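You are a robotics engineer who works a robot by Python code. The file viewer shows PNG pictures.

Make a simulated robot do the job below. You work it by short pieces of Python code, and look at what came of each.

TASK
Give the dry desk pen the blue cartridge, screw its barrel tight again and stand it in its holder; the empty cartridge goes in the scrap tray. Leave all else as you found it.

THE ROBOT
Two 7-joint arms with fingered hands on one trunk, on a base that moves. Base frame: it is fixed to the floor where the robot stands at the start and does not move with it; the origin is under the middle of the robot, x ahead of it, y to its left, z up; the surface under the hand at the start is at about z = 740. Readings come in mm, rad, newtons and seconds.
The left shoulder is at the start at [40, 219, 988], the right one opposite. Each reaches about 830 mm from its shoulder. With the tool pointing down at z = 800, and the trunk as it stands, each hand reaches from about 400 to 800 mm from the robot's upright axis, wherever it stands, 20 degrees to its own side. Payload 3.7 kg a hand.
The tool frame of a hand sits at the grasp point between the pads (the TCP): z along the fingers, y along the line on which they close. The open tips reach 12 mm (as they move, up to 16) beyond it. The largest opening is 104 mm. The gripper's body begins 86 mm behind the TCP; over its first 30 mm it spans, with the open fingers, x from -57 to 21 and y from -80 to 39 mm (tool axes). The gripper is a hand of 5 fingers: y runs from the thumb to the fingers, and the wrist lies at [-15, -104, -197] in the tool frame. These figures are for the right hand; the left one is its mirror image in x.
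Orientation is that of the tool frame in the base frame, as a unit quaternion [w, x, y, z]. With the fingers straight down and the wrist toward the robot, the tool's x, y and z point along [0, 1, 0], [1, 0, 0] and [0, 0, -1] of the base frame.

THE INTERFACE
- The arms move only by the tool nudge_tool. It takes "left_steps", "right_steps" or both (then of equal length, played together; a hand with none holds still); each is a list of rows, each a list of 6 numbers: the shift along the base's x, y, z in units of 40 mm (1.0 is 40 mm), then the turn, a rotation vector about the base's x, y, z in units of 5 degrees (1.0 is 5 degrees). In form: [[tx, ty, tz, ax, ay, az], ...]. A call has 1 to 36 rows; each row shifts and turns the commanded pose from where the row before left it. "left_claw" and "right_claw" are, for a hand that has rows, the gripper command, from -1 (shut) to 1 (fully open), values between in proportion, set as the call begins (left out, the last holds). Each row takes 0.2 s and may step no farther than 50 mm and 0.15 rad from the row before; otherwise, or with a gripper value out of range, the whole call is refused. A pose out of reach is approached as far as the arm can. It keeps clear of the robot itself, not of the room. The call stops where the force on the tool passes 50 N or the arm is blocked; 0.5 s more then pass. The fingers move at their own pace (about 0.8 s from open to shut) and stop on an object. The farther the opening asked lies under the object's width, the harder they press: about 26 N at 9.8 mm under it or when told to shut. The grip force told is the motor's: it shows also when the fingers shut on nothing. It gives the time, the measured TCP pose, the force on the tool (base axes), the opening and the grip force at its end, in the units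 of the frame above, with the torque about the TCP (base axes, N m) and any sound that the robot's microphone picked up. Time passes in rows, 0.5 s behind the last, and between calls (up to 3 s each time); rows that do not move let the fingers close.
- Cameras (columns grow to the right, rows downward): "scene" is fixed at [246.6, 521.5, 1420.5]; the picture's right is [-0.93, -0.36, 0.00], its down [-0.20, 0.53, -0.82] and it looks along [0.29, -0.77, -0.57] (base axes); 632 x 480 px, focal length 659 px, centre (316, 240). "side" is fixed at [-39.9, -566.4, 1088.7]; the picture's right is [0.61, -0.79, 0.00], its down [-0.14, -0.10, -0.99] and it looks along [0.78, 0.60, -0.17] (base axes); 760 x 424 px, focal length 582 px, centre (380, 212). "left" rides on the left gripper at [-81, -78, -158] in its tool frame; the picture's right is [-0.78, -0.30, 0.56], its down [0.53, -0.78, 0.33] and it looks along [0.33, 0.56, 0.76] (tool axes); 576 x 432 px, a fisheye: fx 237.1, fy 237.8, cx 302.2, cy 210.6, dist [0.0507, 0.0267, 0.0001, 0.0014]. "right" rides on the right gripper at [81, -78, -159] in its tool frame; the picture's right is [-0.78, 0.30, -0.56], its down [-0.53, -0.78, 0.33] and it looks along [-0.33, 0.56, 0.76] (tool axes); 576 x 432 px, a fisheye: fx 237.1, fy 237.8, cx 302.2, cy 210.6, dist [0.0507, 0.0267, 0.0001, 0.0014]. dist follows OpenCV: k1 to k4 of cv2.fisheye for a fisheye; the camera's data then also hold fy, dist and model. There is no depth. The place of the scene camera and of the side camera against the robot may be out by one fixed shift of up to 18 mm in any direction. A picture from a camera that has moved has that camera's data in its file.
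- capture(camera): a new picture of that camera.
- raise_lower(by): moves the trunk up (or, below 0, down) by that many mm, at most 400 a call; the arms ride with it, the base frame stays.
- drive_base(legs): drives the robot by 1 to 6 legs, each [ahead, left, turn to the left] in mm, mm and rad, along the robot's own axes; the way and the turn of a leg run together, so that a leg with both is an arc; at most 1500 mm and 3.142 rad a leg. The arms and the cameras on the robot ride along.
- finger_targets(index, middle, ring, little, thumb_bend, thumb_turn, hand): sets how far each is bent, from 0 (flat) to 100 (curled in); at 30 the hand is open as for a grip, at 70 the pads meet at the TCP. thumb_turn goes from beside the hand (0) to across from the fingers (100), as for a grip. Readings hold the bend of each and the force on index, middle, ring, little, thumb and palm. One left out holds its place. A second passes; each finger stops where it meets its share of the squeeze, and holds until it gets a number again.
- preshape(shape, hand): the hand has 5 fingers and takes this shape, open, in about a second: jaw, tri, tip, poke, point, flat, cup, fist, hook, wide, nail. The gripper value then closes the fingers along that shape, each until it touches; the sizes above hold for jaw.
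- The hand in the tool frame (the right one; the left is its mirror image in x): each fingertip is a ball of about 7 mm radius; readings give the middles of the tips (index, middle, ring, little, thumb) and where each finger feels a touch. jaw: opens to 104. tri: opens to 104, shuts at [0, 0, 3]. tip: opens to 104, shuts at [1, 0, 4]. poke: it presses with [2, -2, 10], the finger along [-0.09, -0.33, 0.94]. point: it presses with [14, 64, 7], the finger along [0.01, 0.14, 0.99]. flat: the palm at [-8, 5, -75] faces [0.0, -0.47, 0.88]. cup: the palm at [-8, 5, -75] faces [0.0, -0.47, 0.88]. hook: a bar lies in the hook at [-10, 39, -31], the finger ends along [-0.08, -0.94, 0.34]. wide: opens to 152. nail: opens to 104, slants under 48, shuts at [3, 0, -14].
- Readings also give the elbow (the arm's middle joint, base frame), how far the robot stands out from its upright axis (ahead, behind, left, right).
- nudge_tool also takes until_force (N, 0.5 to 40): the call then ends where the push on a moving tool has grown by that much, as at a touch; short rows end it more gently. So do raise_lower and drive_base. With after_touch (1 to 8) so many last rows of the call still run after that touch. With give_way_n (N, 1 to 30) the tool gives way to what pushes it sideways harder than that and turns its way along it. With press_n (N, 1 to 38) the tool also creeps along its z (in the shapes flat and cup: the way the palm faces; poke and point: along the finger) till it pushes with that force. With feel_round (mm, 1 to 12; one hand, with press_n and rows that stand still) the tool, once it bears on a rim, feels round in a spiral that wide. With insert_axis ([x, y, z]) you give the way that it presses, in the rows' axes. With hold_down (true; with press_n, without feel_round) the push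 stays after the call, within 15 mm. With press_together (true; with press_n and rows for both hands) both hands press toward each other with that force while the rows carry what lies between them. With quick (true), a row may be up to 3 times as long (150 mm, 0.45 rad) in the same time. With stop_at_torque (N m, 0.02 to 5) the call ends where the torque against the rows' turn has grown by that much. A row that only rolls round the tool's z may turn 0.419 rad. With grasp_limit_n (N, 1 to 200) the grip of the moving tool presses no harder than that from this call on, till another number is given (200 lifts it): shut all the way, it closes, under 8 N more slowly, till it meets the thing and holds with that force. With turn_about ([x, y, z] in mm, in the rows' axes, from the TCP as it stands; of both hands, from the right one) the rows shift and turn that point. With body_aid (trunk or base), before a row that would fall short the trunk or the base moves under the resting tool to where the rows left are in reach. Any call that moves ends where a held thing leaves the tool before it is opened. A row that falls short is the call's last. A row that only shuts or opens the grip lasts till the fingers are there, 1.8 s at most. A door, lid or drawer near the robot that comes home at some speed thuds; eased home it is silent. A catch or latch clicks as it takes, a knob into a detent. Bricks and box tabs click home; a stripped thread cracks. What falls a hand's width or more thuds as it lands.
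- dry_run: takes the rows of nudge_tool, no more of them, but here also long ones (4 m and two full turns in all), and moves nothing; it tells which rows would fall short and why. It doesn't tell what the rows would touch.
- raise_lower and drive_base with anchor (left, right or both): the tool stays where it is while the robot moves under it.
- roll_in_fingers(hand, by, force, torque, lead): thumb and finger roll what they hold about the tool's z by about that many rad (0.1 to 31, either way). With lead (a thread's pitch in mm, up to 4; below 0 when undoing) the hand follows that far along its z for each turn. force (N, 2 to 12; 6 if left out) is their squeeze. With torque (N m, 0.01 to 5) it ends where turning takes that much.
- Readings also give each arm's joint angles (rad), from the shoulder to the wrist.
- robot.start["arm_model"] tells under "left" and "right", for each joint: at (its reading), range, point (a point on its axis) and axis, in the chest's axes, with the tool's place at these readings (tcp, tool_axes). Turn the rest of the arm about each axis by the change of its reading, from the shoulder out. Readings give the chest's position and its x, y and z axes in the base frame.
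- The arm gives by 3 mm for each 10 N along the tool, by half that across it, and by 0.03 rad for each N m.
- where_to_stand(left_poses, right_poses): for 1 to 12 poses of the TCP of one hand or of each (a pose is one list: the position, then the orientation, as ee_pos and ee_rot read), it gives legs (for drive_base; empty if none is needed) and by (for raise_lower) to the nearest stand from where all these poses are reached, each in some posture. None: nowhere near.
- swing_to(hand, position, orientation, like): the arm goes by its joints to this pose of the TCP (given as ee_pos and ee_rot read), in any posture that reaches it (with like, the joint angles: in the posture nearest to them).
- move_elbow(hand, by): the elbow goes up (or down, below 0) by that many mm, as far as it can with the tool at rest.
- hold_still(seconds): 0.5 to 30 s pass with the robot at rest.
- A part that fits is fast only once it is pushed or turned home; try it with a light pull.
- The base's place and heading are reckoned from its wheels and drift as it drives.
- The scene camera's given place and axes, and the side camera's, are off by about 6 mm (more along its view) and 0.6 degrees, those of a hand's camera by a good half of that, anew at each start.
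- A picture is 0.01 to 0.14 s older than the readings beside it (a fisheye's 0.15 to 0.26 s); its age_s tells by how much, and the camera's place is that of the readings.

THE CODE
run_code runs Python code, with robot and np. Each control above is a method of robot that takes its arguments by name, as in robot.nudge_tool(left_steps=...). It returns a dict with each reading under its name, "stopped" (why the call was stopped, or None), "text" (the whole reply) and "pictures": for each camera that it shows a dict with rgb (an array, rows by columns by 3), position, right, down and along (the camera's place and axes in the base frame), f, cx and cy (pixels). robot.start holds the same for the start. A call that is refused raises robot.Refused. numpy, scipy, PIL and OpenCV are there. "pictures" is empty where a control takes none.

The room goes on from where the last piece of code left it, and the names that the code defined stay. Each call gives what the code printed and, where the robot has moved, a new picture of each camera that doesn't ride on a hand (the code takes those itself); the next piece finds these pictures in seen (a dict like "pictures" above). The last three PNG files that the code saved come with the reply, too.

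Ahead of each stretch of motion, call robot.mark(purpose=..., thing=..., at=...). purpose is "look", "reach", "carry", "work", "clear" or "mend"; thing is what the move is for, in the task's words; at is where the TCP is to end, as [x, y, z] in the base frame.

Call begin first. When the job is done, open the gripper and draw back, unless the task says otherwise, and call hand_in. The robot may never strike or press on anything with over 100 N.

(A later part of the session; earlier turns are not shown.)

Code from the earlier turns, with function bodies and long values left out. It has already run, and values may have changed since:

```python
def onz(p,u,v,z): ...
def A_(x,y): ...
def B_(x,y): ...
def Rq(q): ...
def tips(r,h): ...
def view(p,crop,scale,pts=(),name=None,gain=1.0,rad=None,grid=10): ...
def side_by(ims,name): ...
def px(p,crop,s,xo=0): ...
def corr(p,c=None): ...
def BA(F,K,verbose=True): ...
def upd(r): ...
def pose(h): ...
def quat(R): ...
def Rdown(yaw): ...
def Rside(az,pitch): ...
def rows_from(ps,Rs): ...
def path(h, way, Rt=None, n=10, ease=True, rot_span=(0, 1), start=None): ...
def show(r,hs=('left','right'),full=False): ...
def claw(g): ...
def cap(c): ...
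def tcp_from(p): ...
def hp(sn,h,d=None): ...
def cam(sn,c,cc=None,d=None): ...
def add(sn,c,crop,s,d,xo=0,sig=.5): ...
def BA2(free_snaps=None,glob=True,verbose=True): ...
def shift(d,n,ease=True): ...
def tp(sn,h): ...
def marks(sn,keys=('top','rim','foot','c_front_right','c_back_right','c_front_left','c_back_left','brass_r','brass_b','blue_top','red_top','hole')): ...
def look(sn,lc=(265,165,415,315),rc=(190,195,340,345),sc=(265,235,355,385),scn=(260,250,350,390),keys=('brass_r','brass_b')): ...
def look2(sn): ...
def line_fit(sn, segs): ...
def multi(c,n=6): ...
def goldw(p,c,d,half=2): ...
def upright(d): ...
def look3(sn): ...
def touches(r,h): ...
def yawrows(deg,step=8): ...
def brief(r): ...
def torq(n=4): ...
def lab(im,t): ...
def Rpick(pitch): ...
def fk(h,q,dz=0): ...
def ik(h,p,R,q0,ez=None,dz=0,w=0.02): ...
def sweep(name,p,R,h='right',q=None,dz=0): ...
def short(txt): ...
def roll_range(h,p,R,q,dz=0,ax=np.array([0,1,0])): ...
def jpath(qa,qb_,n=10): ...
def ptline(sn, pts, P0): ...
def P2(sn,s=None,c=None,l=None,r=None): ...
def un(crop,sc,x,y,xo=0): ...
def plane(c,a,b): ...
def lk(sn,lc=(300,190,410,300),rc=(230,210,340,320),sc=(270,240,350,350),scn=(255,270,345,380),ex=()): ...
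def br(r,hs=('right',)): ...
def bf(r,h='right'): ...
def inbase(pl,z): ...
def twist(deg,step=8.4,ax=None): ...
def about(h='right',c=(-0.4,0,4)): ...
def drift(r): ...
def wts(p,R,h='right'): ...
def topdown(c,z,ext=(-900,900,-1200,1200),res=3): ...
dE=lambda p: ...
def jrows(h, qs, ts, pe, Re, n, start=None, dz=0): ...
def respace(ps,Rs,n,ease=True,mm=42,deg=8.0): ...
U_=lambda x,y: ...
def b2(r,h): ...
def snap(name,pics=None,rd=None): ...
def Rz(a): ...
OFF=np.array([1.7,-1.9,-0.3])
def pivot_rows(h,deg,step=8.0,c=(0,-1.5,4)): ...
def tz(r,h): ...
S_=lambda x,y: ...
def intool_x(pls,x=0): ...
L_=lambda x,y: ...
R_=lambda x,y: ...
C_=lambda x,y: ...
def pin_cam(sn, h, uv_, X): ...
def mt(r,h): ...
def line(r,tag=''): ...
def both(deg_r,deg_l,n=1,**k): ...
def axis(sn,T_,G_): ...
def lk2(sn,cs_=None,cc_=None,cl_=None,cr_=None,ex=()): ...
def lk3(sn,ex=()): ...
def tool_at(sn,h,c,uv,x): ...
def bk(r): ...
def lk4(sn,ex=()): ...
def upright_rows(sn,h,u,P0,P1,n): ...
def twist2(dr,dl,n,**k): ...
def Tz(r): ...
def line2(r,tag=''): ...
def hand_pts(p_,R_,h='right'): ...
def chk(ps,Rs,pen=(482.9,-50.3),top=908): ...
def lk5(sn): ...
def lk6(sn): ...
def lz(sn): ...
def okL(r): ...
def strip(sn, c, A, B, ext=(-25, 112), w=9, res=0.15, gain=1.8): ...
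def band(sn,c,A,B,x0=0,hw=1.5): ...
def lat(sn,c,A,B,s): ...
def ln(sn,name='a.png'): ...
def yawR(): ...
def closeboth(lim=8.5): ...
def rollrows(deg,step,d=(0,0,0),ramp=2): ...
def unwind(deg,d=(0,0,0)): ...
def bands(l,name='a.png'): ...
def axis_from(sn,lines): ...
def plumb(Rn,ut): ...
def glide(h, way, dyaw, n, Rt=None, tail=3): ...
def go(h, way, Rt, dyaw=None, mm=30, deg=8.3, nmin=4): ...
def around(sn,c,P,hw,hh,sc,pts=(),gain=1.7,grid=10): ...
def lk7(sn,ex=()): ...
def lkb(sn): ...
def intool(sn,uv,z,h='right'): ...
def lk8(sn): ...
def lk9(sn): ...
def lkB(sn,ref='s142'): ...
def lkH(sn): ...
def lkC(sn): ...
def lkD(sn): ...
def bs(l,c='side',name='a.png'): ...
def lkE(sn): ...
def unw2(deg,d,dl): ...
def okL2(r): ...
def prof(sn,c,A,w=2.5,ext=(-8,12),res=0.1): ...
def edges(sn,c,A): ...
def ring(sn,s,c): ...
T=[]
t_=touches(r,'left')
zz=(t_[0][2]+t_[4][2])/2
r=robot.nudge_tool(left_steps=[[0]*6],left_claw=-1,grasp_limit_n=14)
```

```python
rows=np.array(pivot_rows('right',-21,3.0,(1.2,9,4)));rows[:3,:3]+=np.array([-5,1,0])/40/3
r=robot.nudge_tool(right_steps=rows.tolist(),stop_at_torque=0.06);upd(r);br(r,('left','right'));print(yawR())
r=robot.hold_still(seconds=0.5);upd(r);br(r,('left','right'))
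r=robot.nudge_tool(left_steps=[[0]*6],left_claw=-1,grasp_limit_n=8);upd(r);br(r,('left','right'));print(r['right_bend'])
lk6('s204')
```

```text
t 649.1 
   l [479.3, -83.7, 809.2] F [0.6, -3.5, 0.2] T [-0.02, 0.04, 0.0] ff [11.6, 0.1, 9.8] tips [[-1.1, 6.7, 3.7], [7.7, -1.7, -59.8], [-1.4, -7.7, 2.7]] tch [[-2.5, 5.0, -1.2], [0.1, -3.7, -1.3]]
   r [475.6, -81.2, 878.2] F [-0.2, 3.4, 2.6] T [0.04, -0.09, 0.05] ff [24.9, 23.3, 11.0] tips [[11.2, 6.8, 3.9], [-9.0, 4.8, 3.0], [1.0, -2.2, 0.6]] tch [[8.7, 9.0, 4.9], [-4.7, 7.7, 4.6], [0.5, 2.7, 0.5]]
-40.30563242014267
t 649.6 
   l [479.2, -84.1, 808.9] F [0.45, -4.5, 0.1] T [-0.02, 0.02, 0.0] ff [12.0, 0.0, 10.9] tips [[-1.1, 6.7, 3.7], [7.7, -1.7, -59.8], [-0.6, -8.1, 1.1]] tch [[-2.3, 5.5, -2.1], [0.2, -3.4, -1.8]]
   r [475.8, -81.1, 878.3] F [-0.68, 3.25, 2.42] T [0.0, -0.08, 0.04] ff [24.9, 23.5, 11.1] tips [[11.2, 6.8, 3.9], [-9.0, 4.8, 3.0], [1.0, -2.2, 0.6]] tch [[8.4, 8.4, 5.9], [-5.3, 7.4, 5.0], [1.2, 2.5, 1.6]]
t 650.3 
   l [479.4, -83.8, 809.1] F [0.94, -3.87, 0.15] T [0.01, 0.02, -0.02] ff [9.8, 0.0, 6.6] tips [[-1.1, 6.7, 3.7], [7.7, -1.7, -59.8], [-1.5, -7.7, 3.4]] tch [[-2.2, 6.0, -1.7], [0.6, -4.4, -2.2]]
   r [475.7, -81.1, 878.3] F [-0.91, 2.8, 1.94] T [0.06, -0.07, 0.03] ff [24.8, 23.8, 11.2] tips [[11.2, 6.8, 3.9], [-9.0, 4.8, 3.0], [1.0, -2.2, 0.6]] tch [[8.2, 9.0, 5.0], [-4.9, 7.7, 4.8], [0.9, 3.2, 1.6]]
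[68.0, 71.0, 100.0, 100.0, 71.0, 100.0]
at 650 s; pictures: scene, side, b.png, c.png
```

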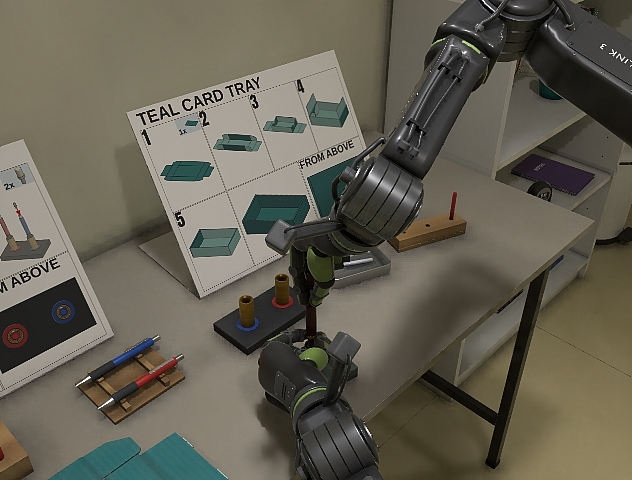

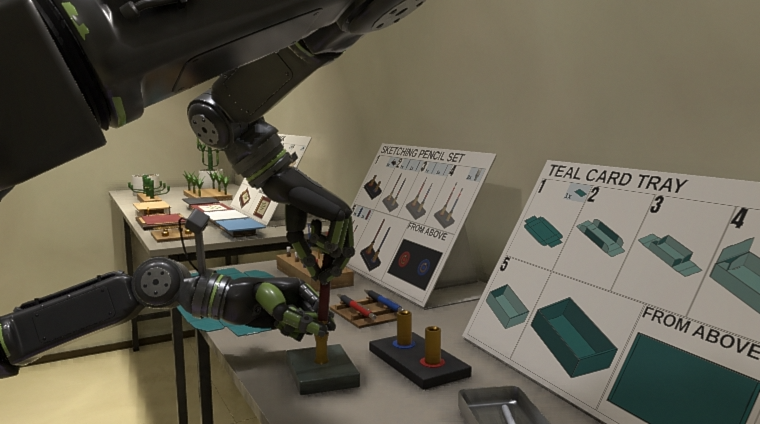

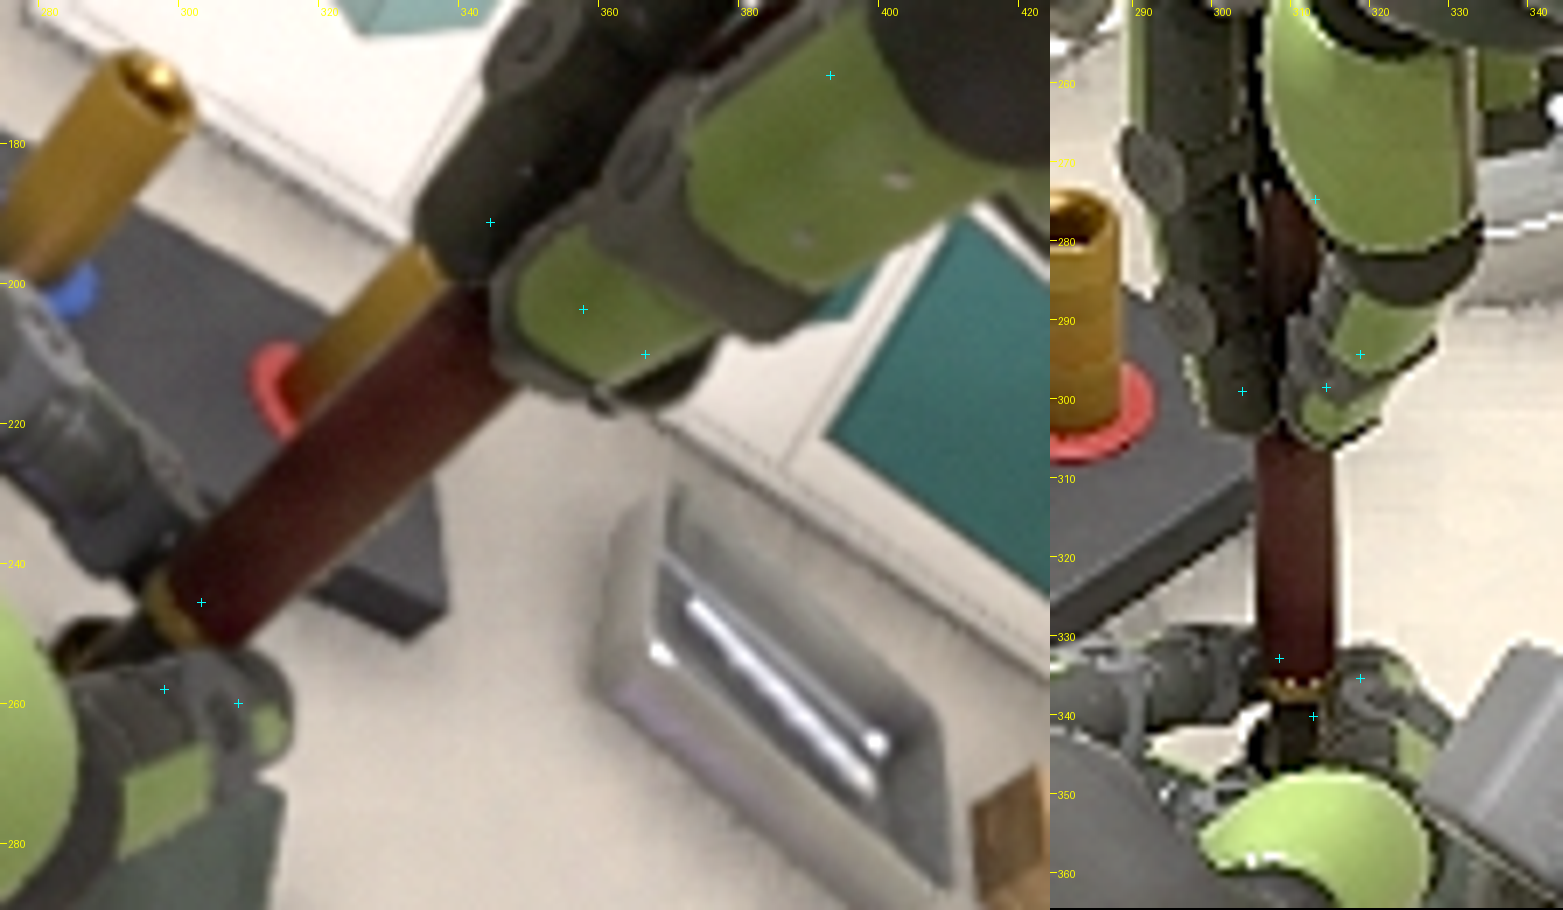

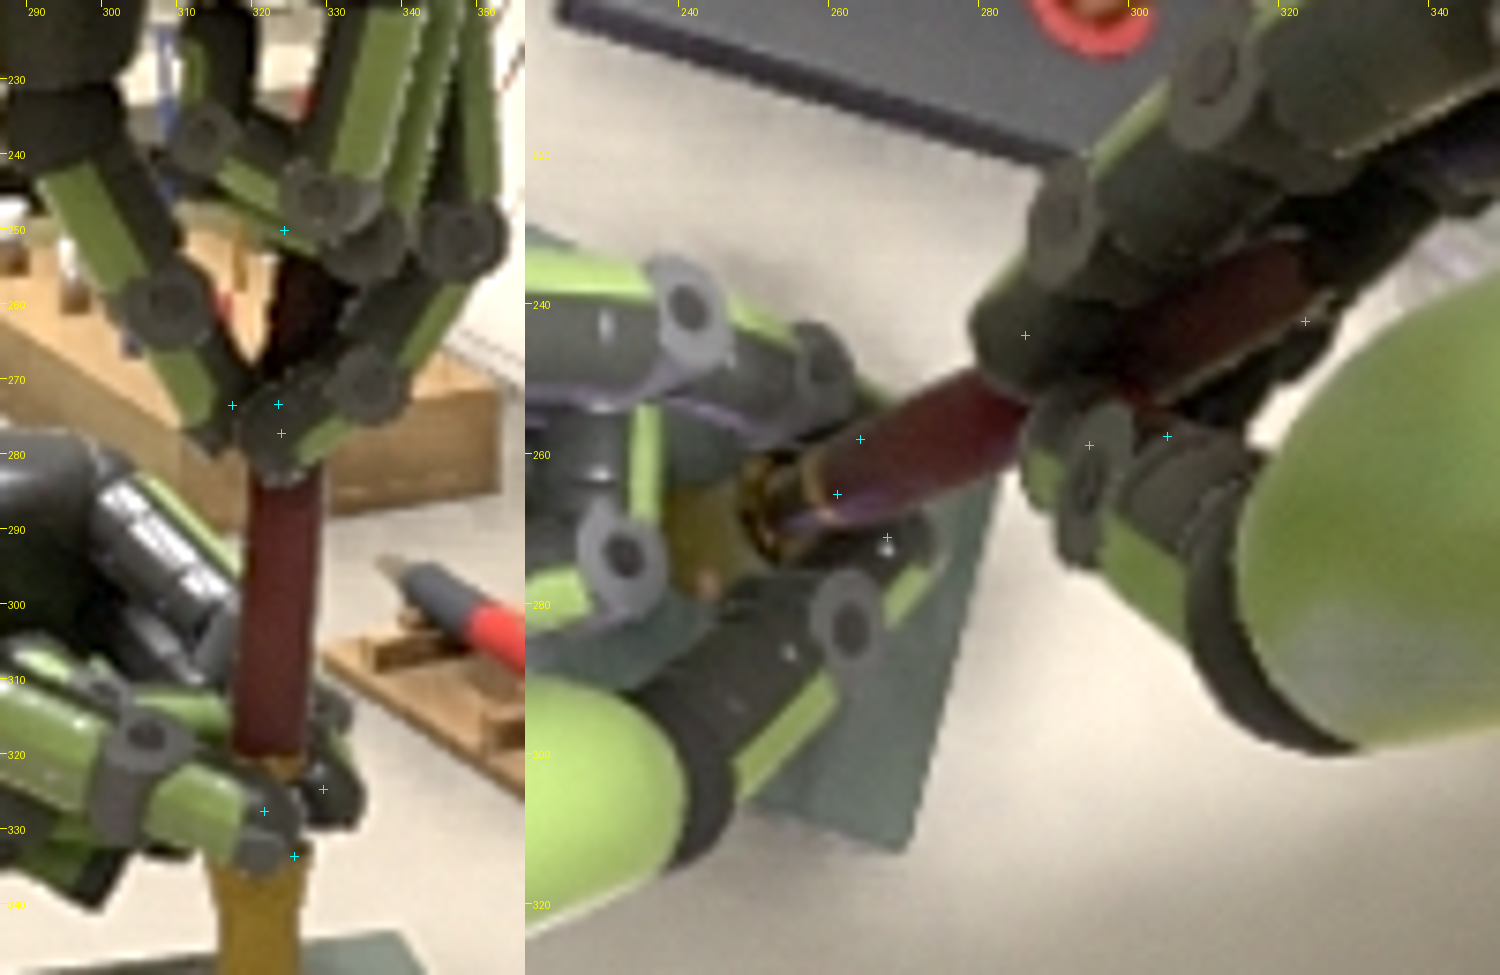

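```python
robot.mark(purpose='mend',thing='pen section',at=[479.4,-83.8,809])
r=robot.nudge_tool(left_steps=[[0]*6],left_claw=claw(20));upd(r);br(r,('left','right'))
lk6('s205')
side_by([view(cam(k,'side'),(275,300,380,400),6.2,[],gain=1.6,grid=10) for k in('s0','s194','s205')],'a.png')
```

```text
t 651.6 
   l [478.6, -82.3, 808.2] F [0.05, -1.02, -0.79] T [0.02, -0.03, 0.01] ff [0.0, 0.1, 0.0] tips [[0.5, 16.9, 3.9], [9.5, -4.0, -52.5], [0.4, -17.5, 2.6]] tch []
   r [475.9, -81.6, 878.4] F [-0.29, 2.17, 2.56] T [0.01, -0.11, 0.02] ff [24.3, 23.5, 10.6] tips [[11.2, 6.8, 3.9], [-9.0, 4.8, 3.0], [1.0, -2.2, 0.6]] tch [[8.3, 9.0, 5.4], [-5.4, 9.4, 4.0], [1.0, 2.7, 0.7]]
at 652 s; pictures: scene, side, b.png, c.png, a.png
```

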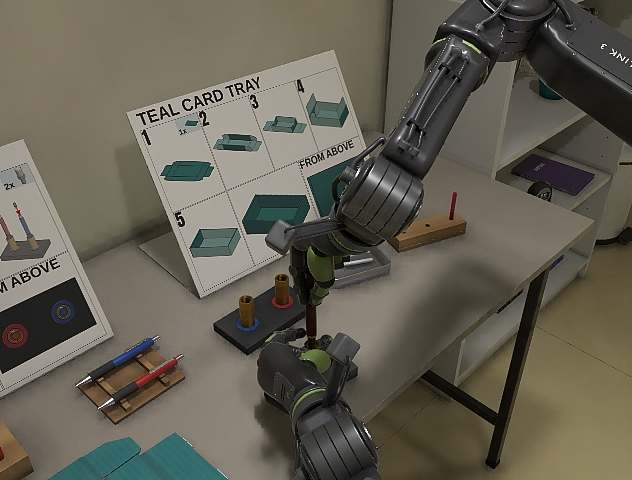

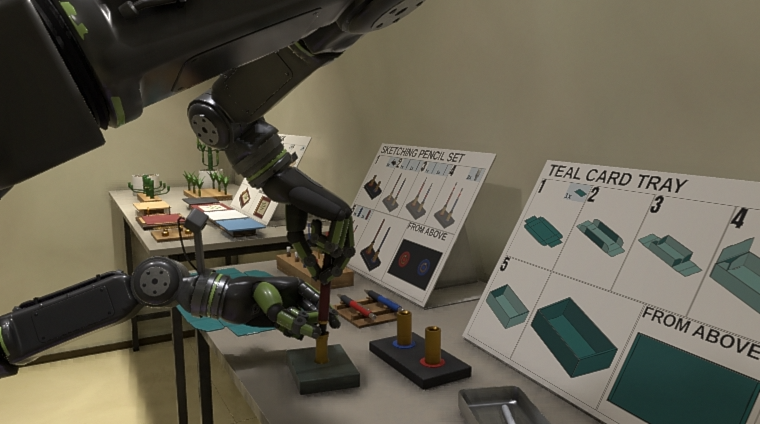

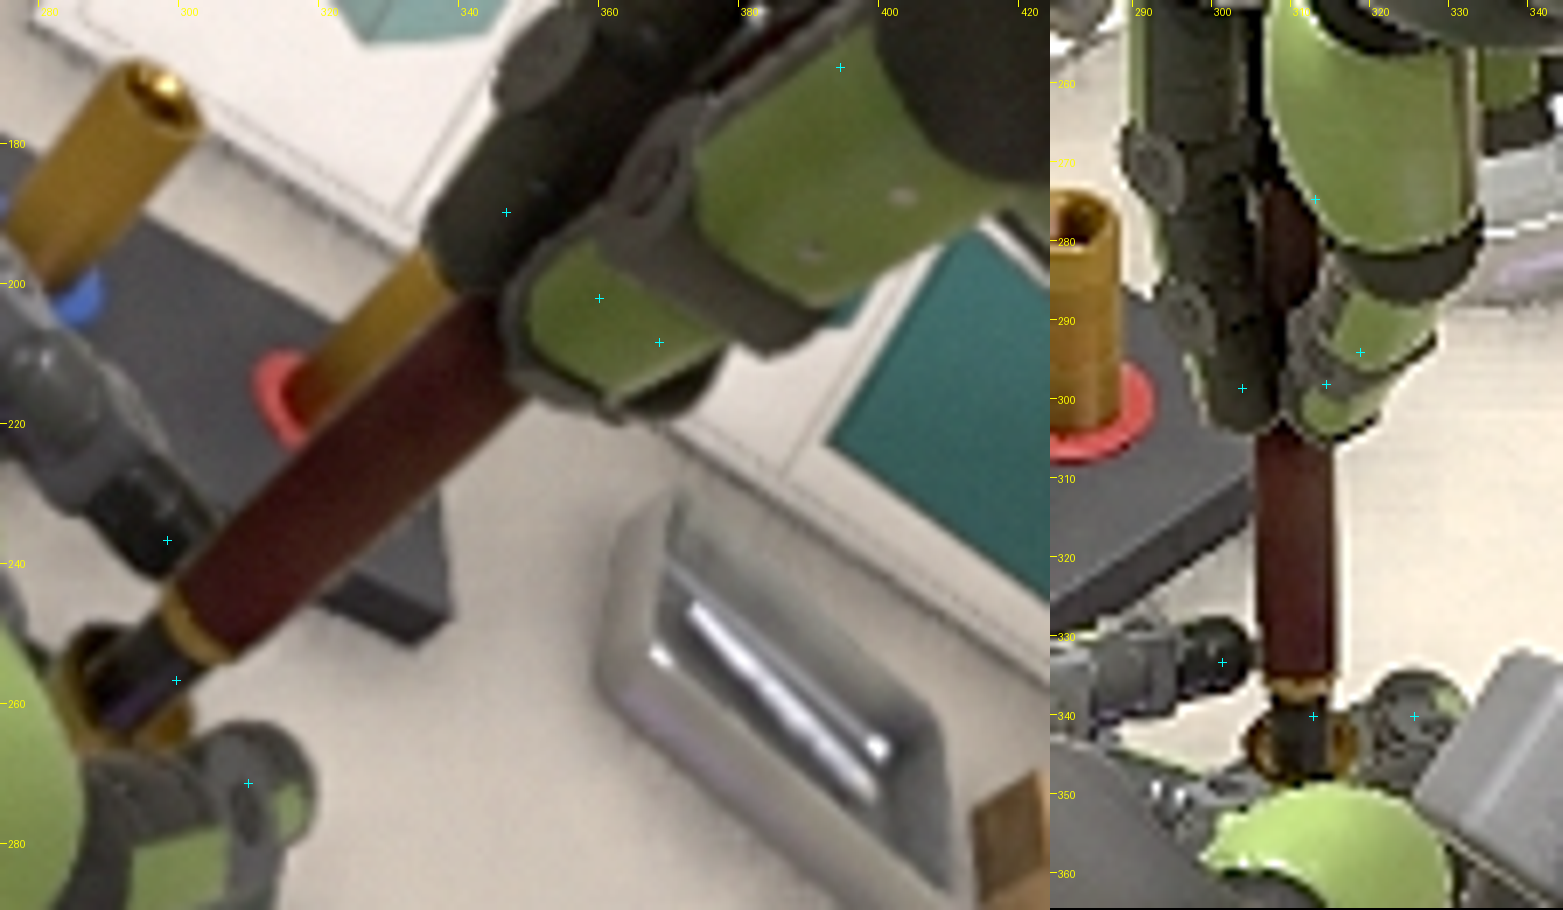

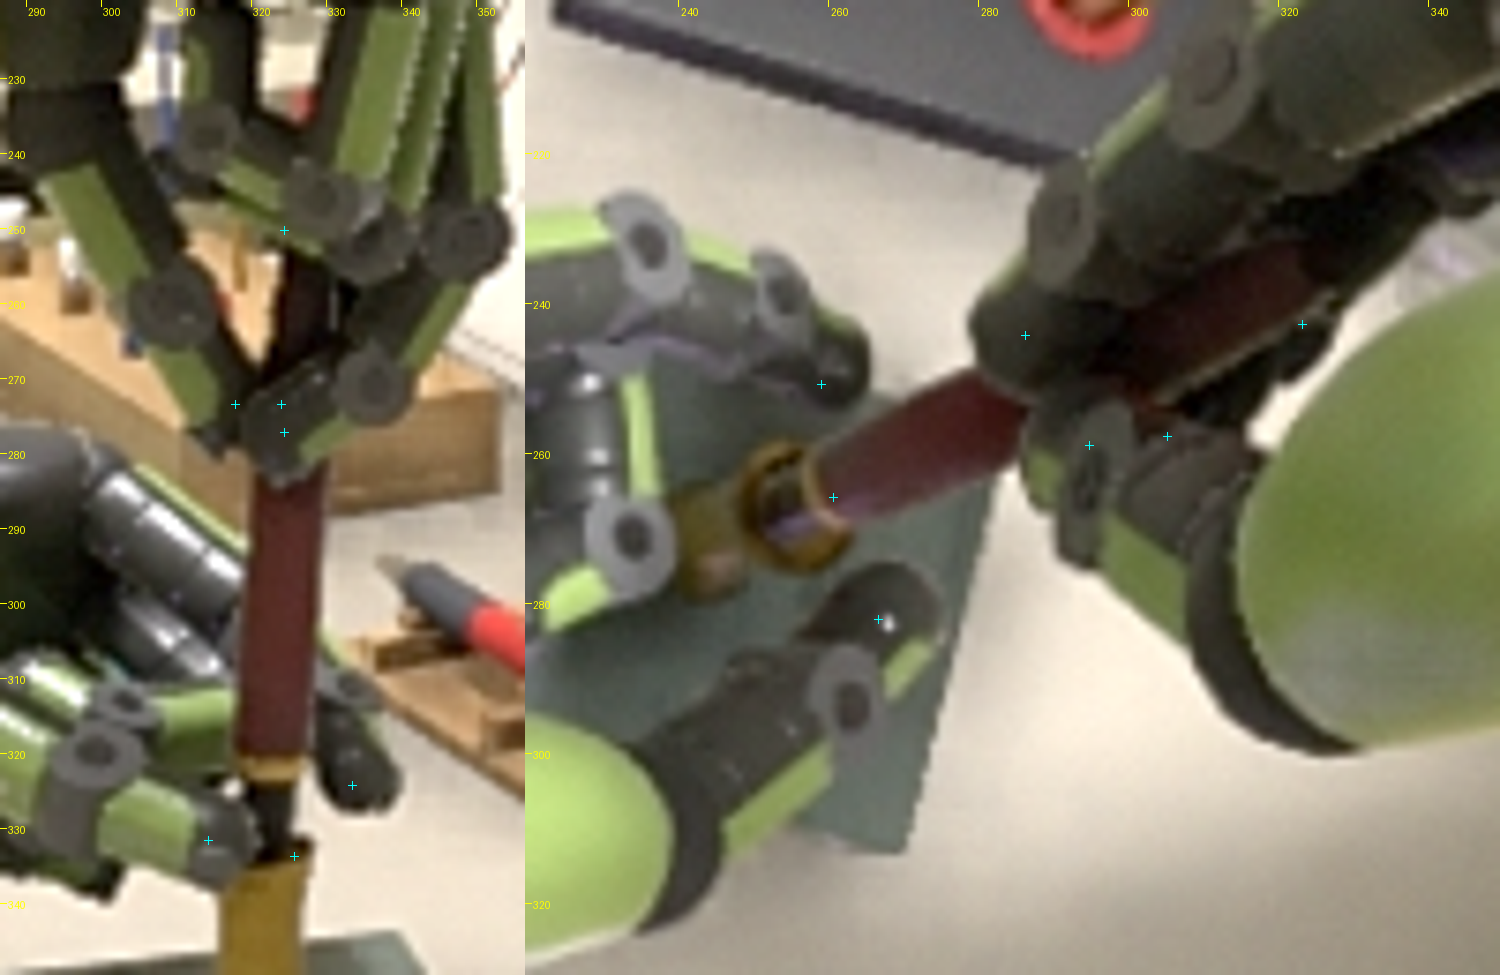

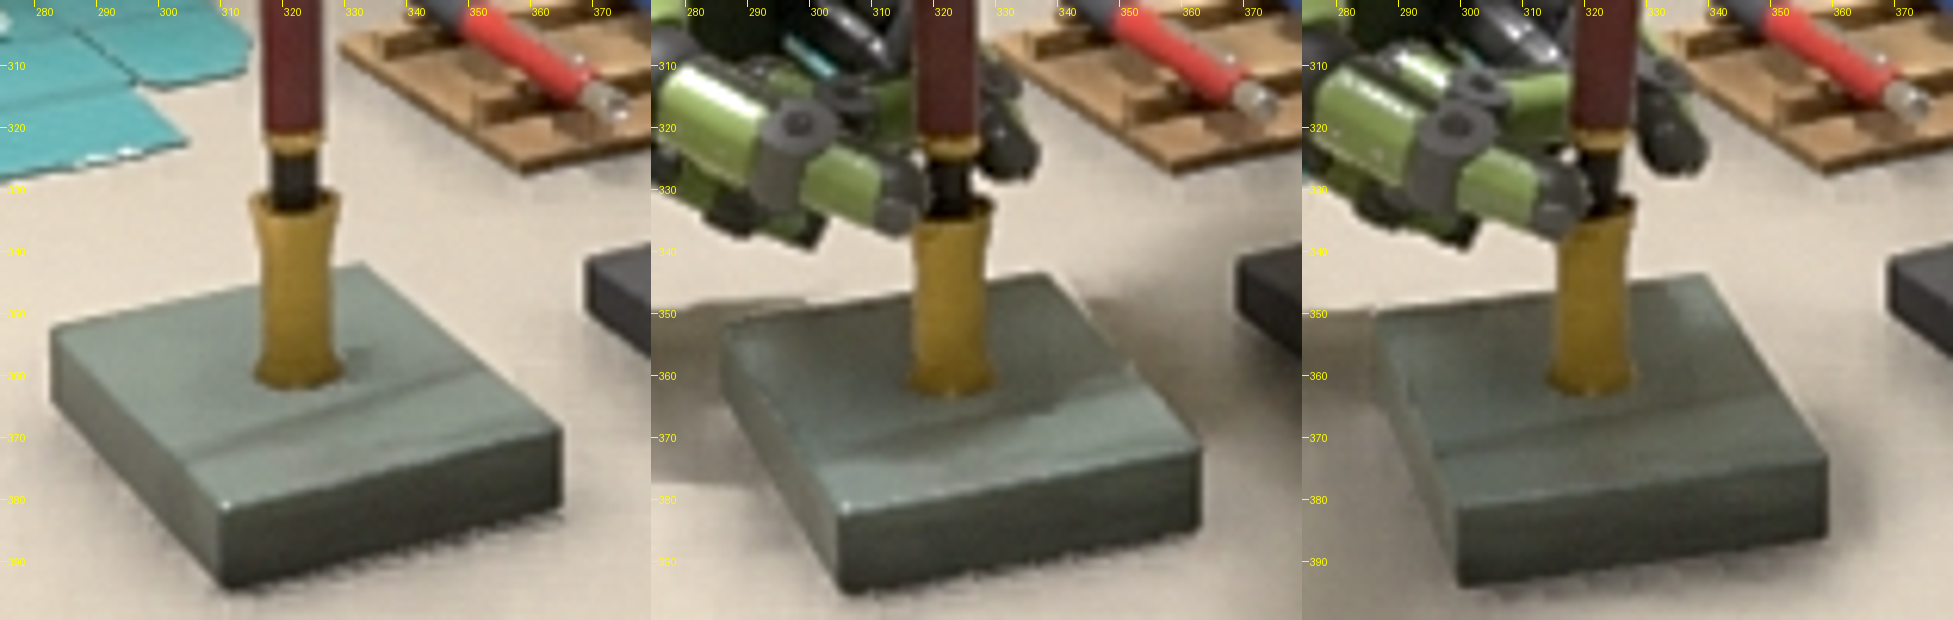

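```python
sn='s205'
side_by([view(cam(sn,'side'),(310,275,338,345),13.5,[],gain=1.8,grid=5),view(cam(sn,'scene'),(298,295,324,352),16.5,[],gain=1.8,grid=5),view(cam(sn,'left'),(280,195,355,270),12.6,[],gain=2.0,grid=5)],'a.png')
view(cam(sn,'right'),(240,225,335,285),16,[],gain=2.0,grid=5).save('b.png')
```

```text
at 652 s; pictures: a.png, b.png
```

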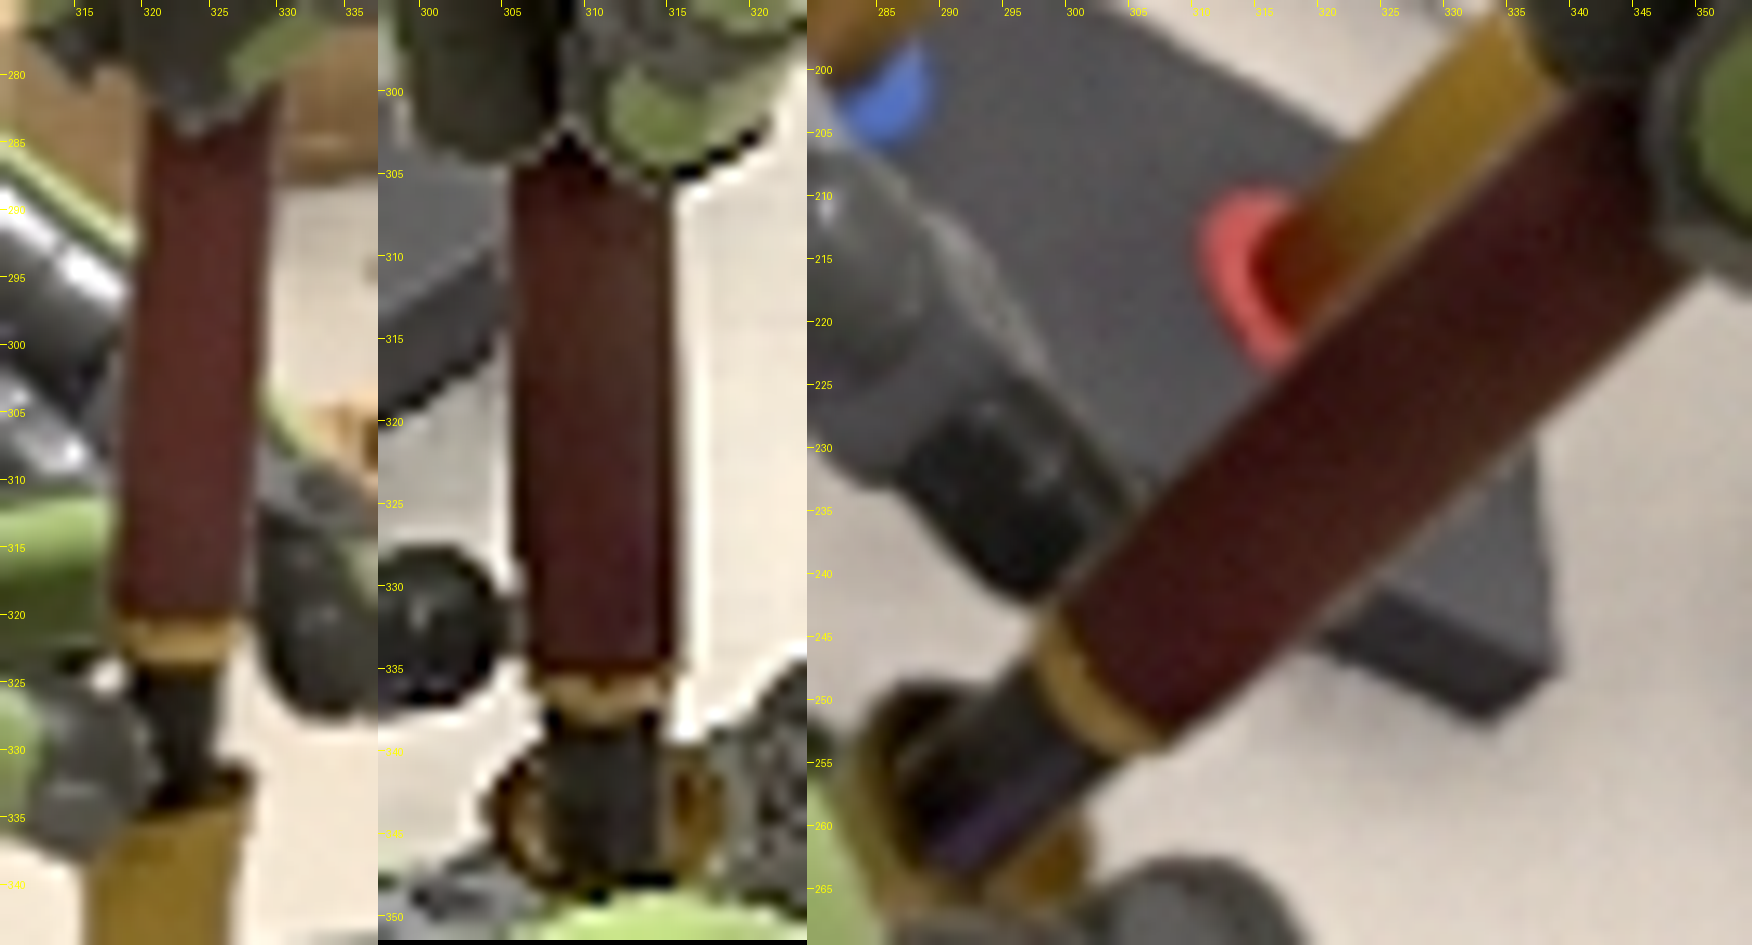

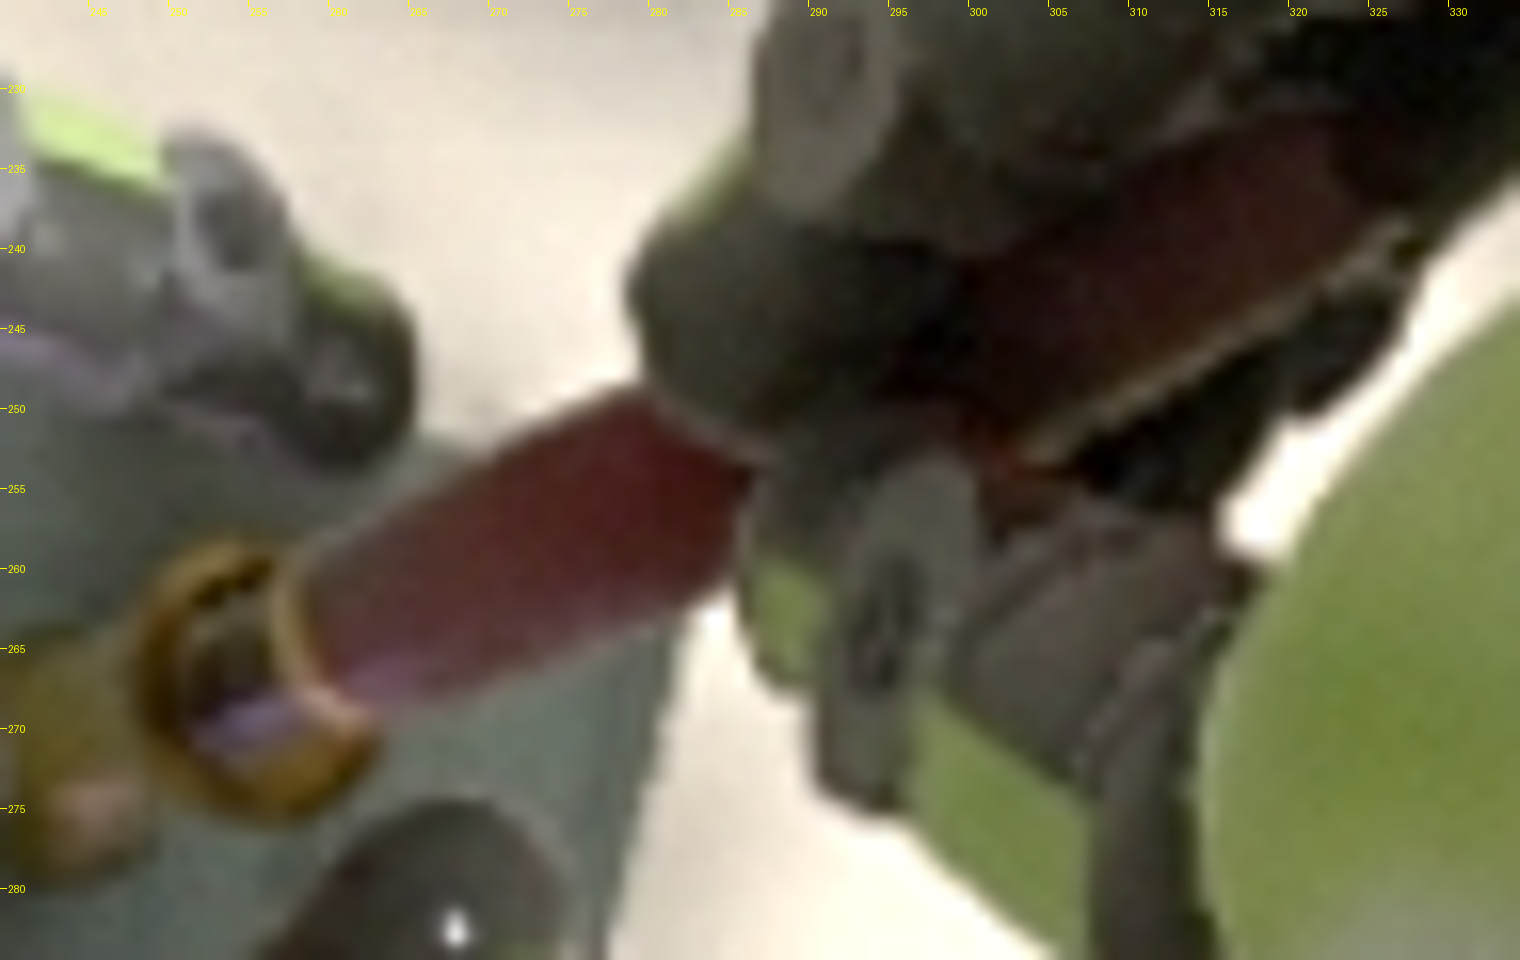

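```python
sn='s205'
uw,res=axis_from(sn,[('side',(322.4,320),(324.9,286)),('scene',(311.2,333),(310.4,308))]);print(uw,res)
uw2,res=axis_from(sn,[('side',(322.4,320),(324.9,286)),('scene',(311.2,333),(310.4,308)),('left',(304,247.8),(344,210)),('right',(261.5,264.2),(325.5,235.3))]);print(uw2,res)
rg=P2(sn,s=(322.3,321.7),c=(311.2,334.9));print(rg,P2(sn,s=(322.3,321.7),c=(311.2,334.9),l=(303.5,248.3),r=(261,264.4)))
mo=P2(sn,s=(321.0,333.5),c=(311.2,344));print(mo)
print('ref s194',P2('s194',s=(322.6,322.9),c=(310.8,336.5)),P2('s194',s=(322.7,333.2),c=(310.8,343.3)))
# holder turn from the stone's near edge
for k,a,b in(('s0',(310.5,381.3),(364.8,368.3)),('s194',(304.8,381.5),(362.8,371.5)),('s205',(299.8,381.3),(359,373.3))):
    A=onz(cam(k,'side'),*a,759.5);B=onz(cam(k,'side'),*b,759.5);print(k,A,B,np.degrees(np.arctan2(*(B-A)[[1,0]])))
```

```text
[ 0.05454703 -0.06683214  0.9962721 ] [1.63787791e-17 1.47854319e-17]
[ 0.04881745 -0.06735418  0.99653413] [-0.00340657  0.00550619  0.0039183  -0.01075014]
(array([481.5, -82.8, 813.1]), [0.1, 0.1]) (array([481.6, -82.7, 812.8]), [0.3, 0.3, 0.6, 0.5])
(array([480.7, -81.5, 797.7]), [0.5, 0.5])
ref s194 (array([482.1, -82.3, 811. ]), [0.5, 0.5]) (array([482. , -82.9, 797.7]), [0.1, 0.1])
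s0 [ 430.9 -109.5  759.5] [ 498.2 -138.6  759.5] -23.38328257294636
s194 [ 426.3 -104.5  759.5] [ 489.5 -142.4  759.5] -30.950422629704732
s205 [423.1 -99.3 759.5] [ 482.7 -141.8  759.5] -35.49218329660219
at 652 s; pictures: none, as the robot has not moved
```

```python
u=np.array([0.051,-0.067,0.9964]);t,R=hp('s205','right');RG=np.array([481.5,-82.8,813.0])
ut=R.inv().apply(u);rgt=R.inv().apply(RG-t);print(ut,rgt)
Rt=plumb(pose('right')[1],ut);tgt=np.array([480.8,-81.5,812.8])-Rt.apply(rgt)-OFF;print(tgt,pose('right')[0])
robot.mark(purpose='mend',thing='pen',at=list(map(float,tgt)))
rows=path('right',[tgt],Rt,4)
r=robot.nudge_tool(right_steps=rows,left_steps=shift([-0.3,6.2,1.8],4),left_claw=claw(16));upd(r);br(r,('left','right'))
def lkF(sn,refs=('s188','s201')):
    snap(sn)
    side_by([view(cam(sn,'side'),(305,275,342,345),12,[],gain=1.8,grid=5),view(cam(sn,'scene'),(295,295,328,352),14.7,[],gain=1.8,grid=5),view(cam(sn,'right'),(235,235,295,290),15,[],gain=2.0,grid=5)],'a.png')
    side_by([view(cam(k,'left'),(285,228,325,275),13,[],gain=1.8,grid=5) for k in list(refs)+[sn]],'b.png')
lkF('s206')
```

```text
[-0.01629532  0.08307052 -0.99636174] [ 2.93838326  2.46661629 65.10753956]
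[471.88378289 -75.94340106 877.81680999] [475.9 -81.6 878.4]
t 652.9 
   l [478.0, -76.5, 810.3] F [0.3, -0.3, 0.2] T [-0.02, 0.02, -0.02] ff [0.0, 0.0, 0.1] tips [[-1.5, 14.7, 4.1], [7.9, -3.6, -48.5], [-0.3, -15.7, 3.0]] tch []
   r [470.9, -76.1, 877.6] F [-0.6, 1.0, -0.4] T [-0.04, -0.01, 0.03] ff [0.1, 0.1, 0.0] tips [[8.7, 3.2, 3.1], [-9.5, 0.1, -0.2], [2.1, 3.1, -1.4]] tch []
at 653 s; pictures: scene, side, a.png, b.png
```

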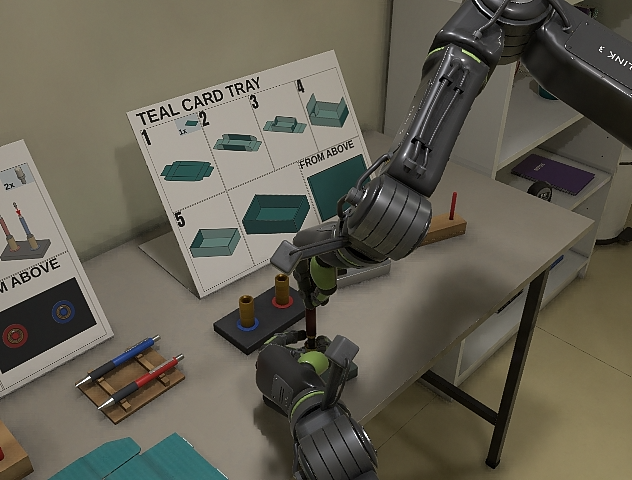

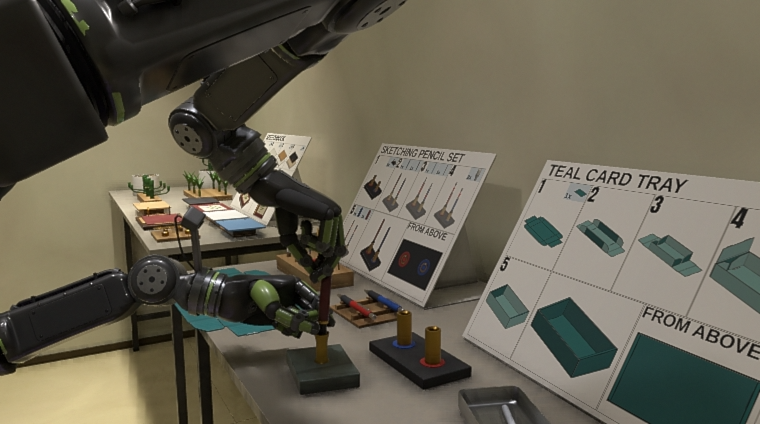

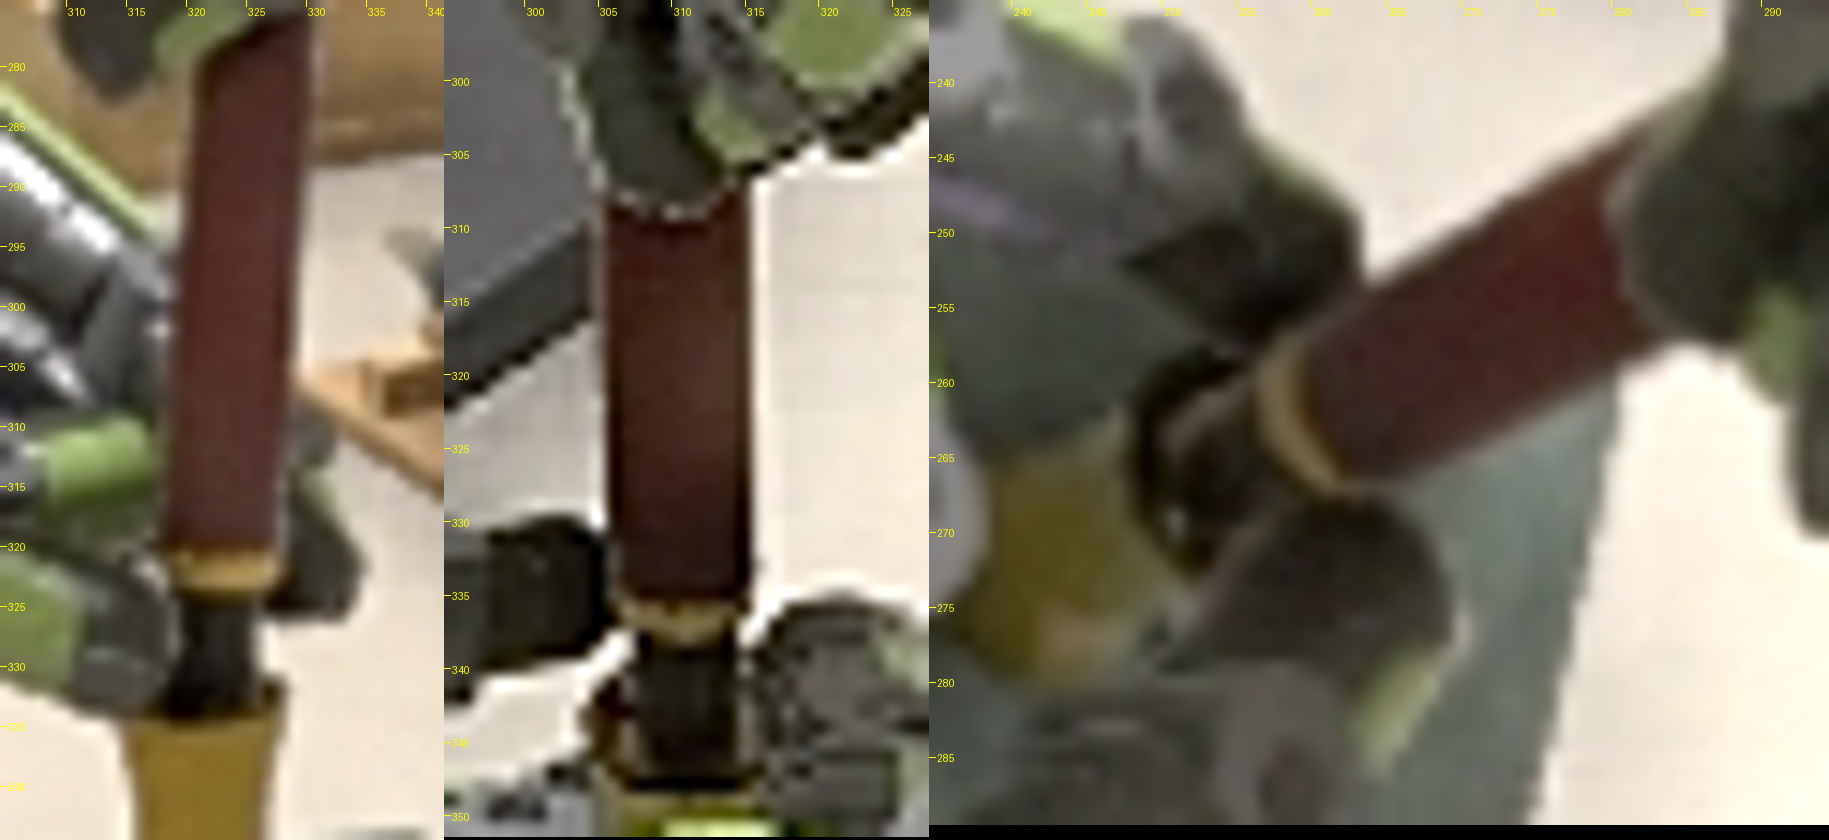

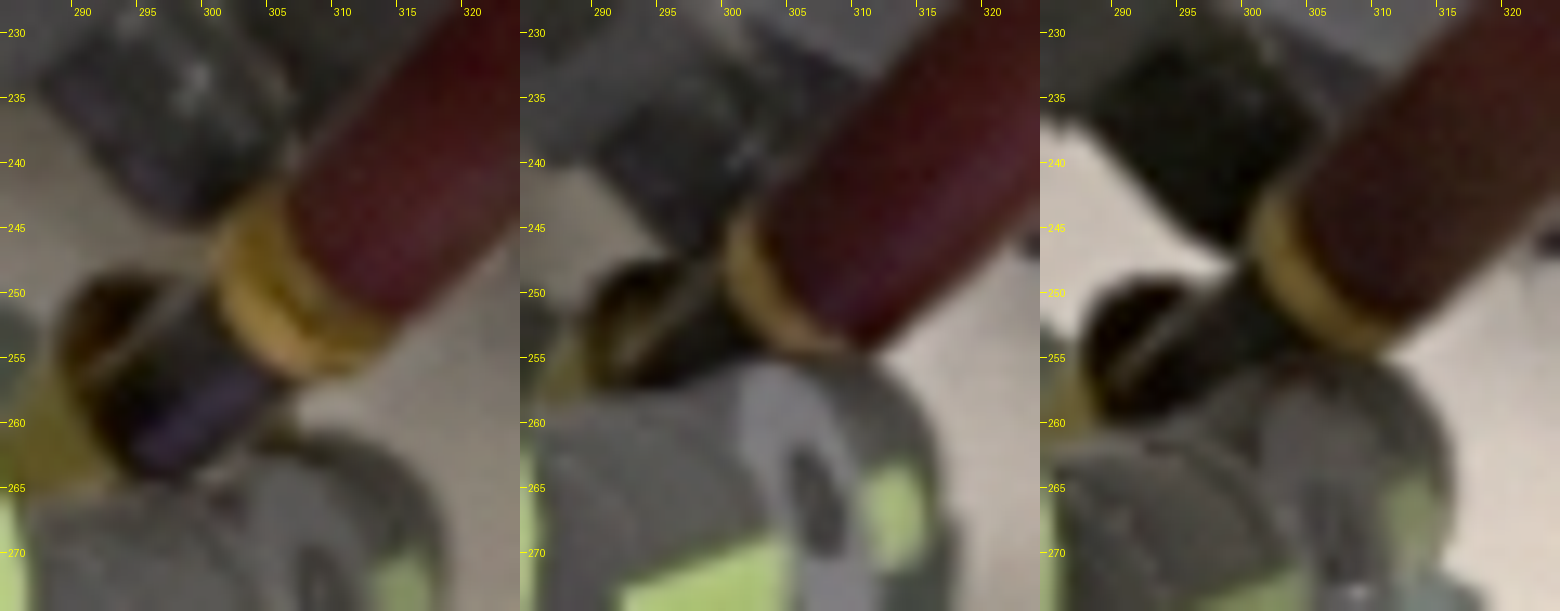

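```python
r=robot.hold_still(seconds=0.5);upd(r);br(r,('left','right'));print(r['left_finger_gap'],r['right_bend'],r['right_fingertips'])
lk6('s207')
```

```text
t 653.4 
   l [478.0, -76.5, 810.3] F [0.06, 0.04, -0.04] T [0.01, -0.01, 0.0] ff [0.0, 0.0, 0.1] tips [[-1.5, 14.7, 4.1], [7.1, -2.9, -48.5], [-0.5, -16.1, 3.3]] tch []
   r [472.0, -75.6, 876.9] F [-1.31, 0.51, 0.55] T [0.03, 0.0, 0.02] ff [0.3, 0.1, 0.1] tips [[8.7, 3.2, 3.1], [-9.2, -0.2, 1.3], [0.7, 2.8, 0.4]] tch []
18.3 [71.0, 72.0, 100.0, 100.0, 75.0, 100.0] [[8.7, 3.2, 3.1], [-9.2, -0.2, 1.3], [-25.0, -3.5, -65.0], [-37.6, -4.9, -69.8], [0.7, 2.8, 0.4]]
at 653 s; pictures: scene, side, b.png, c.png
```

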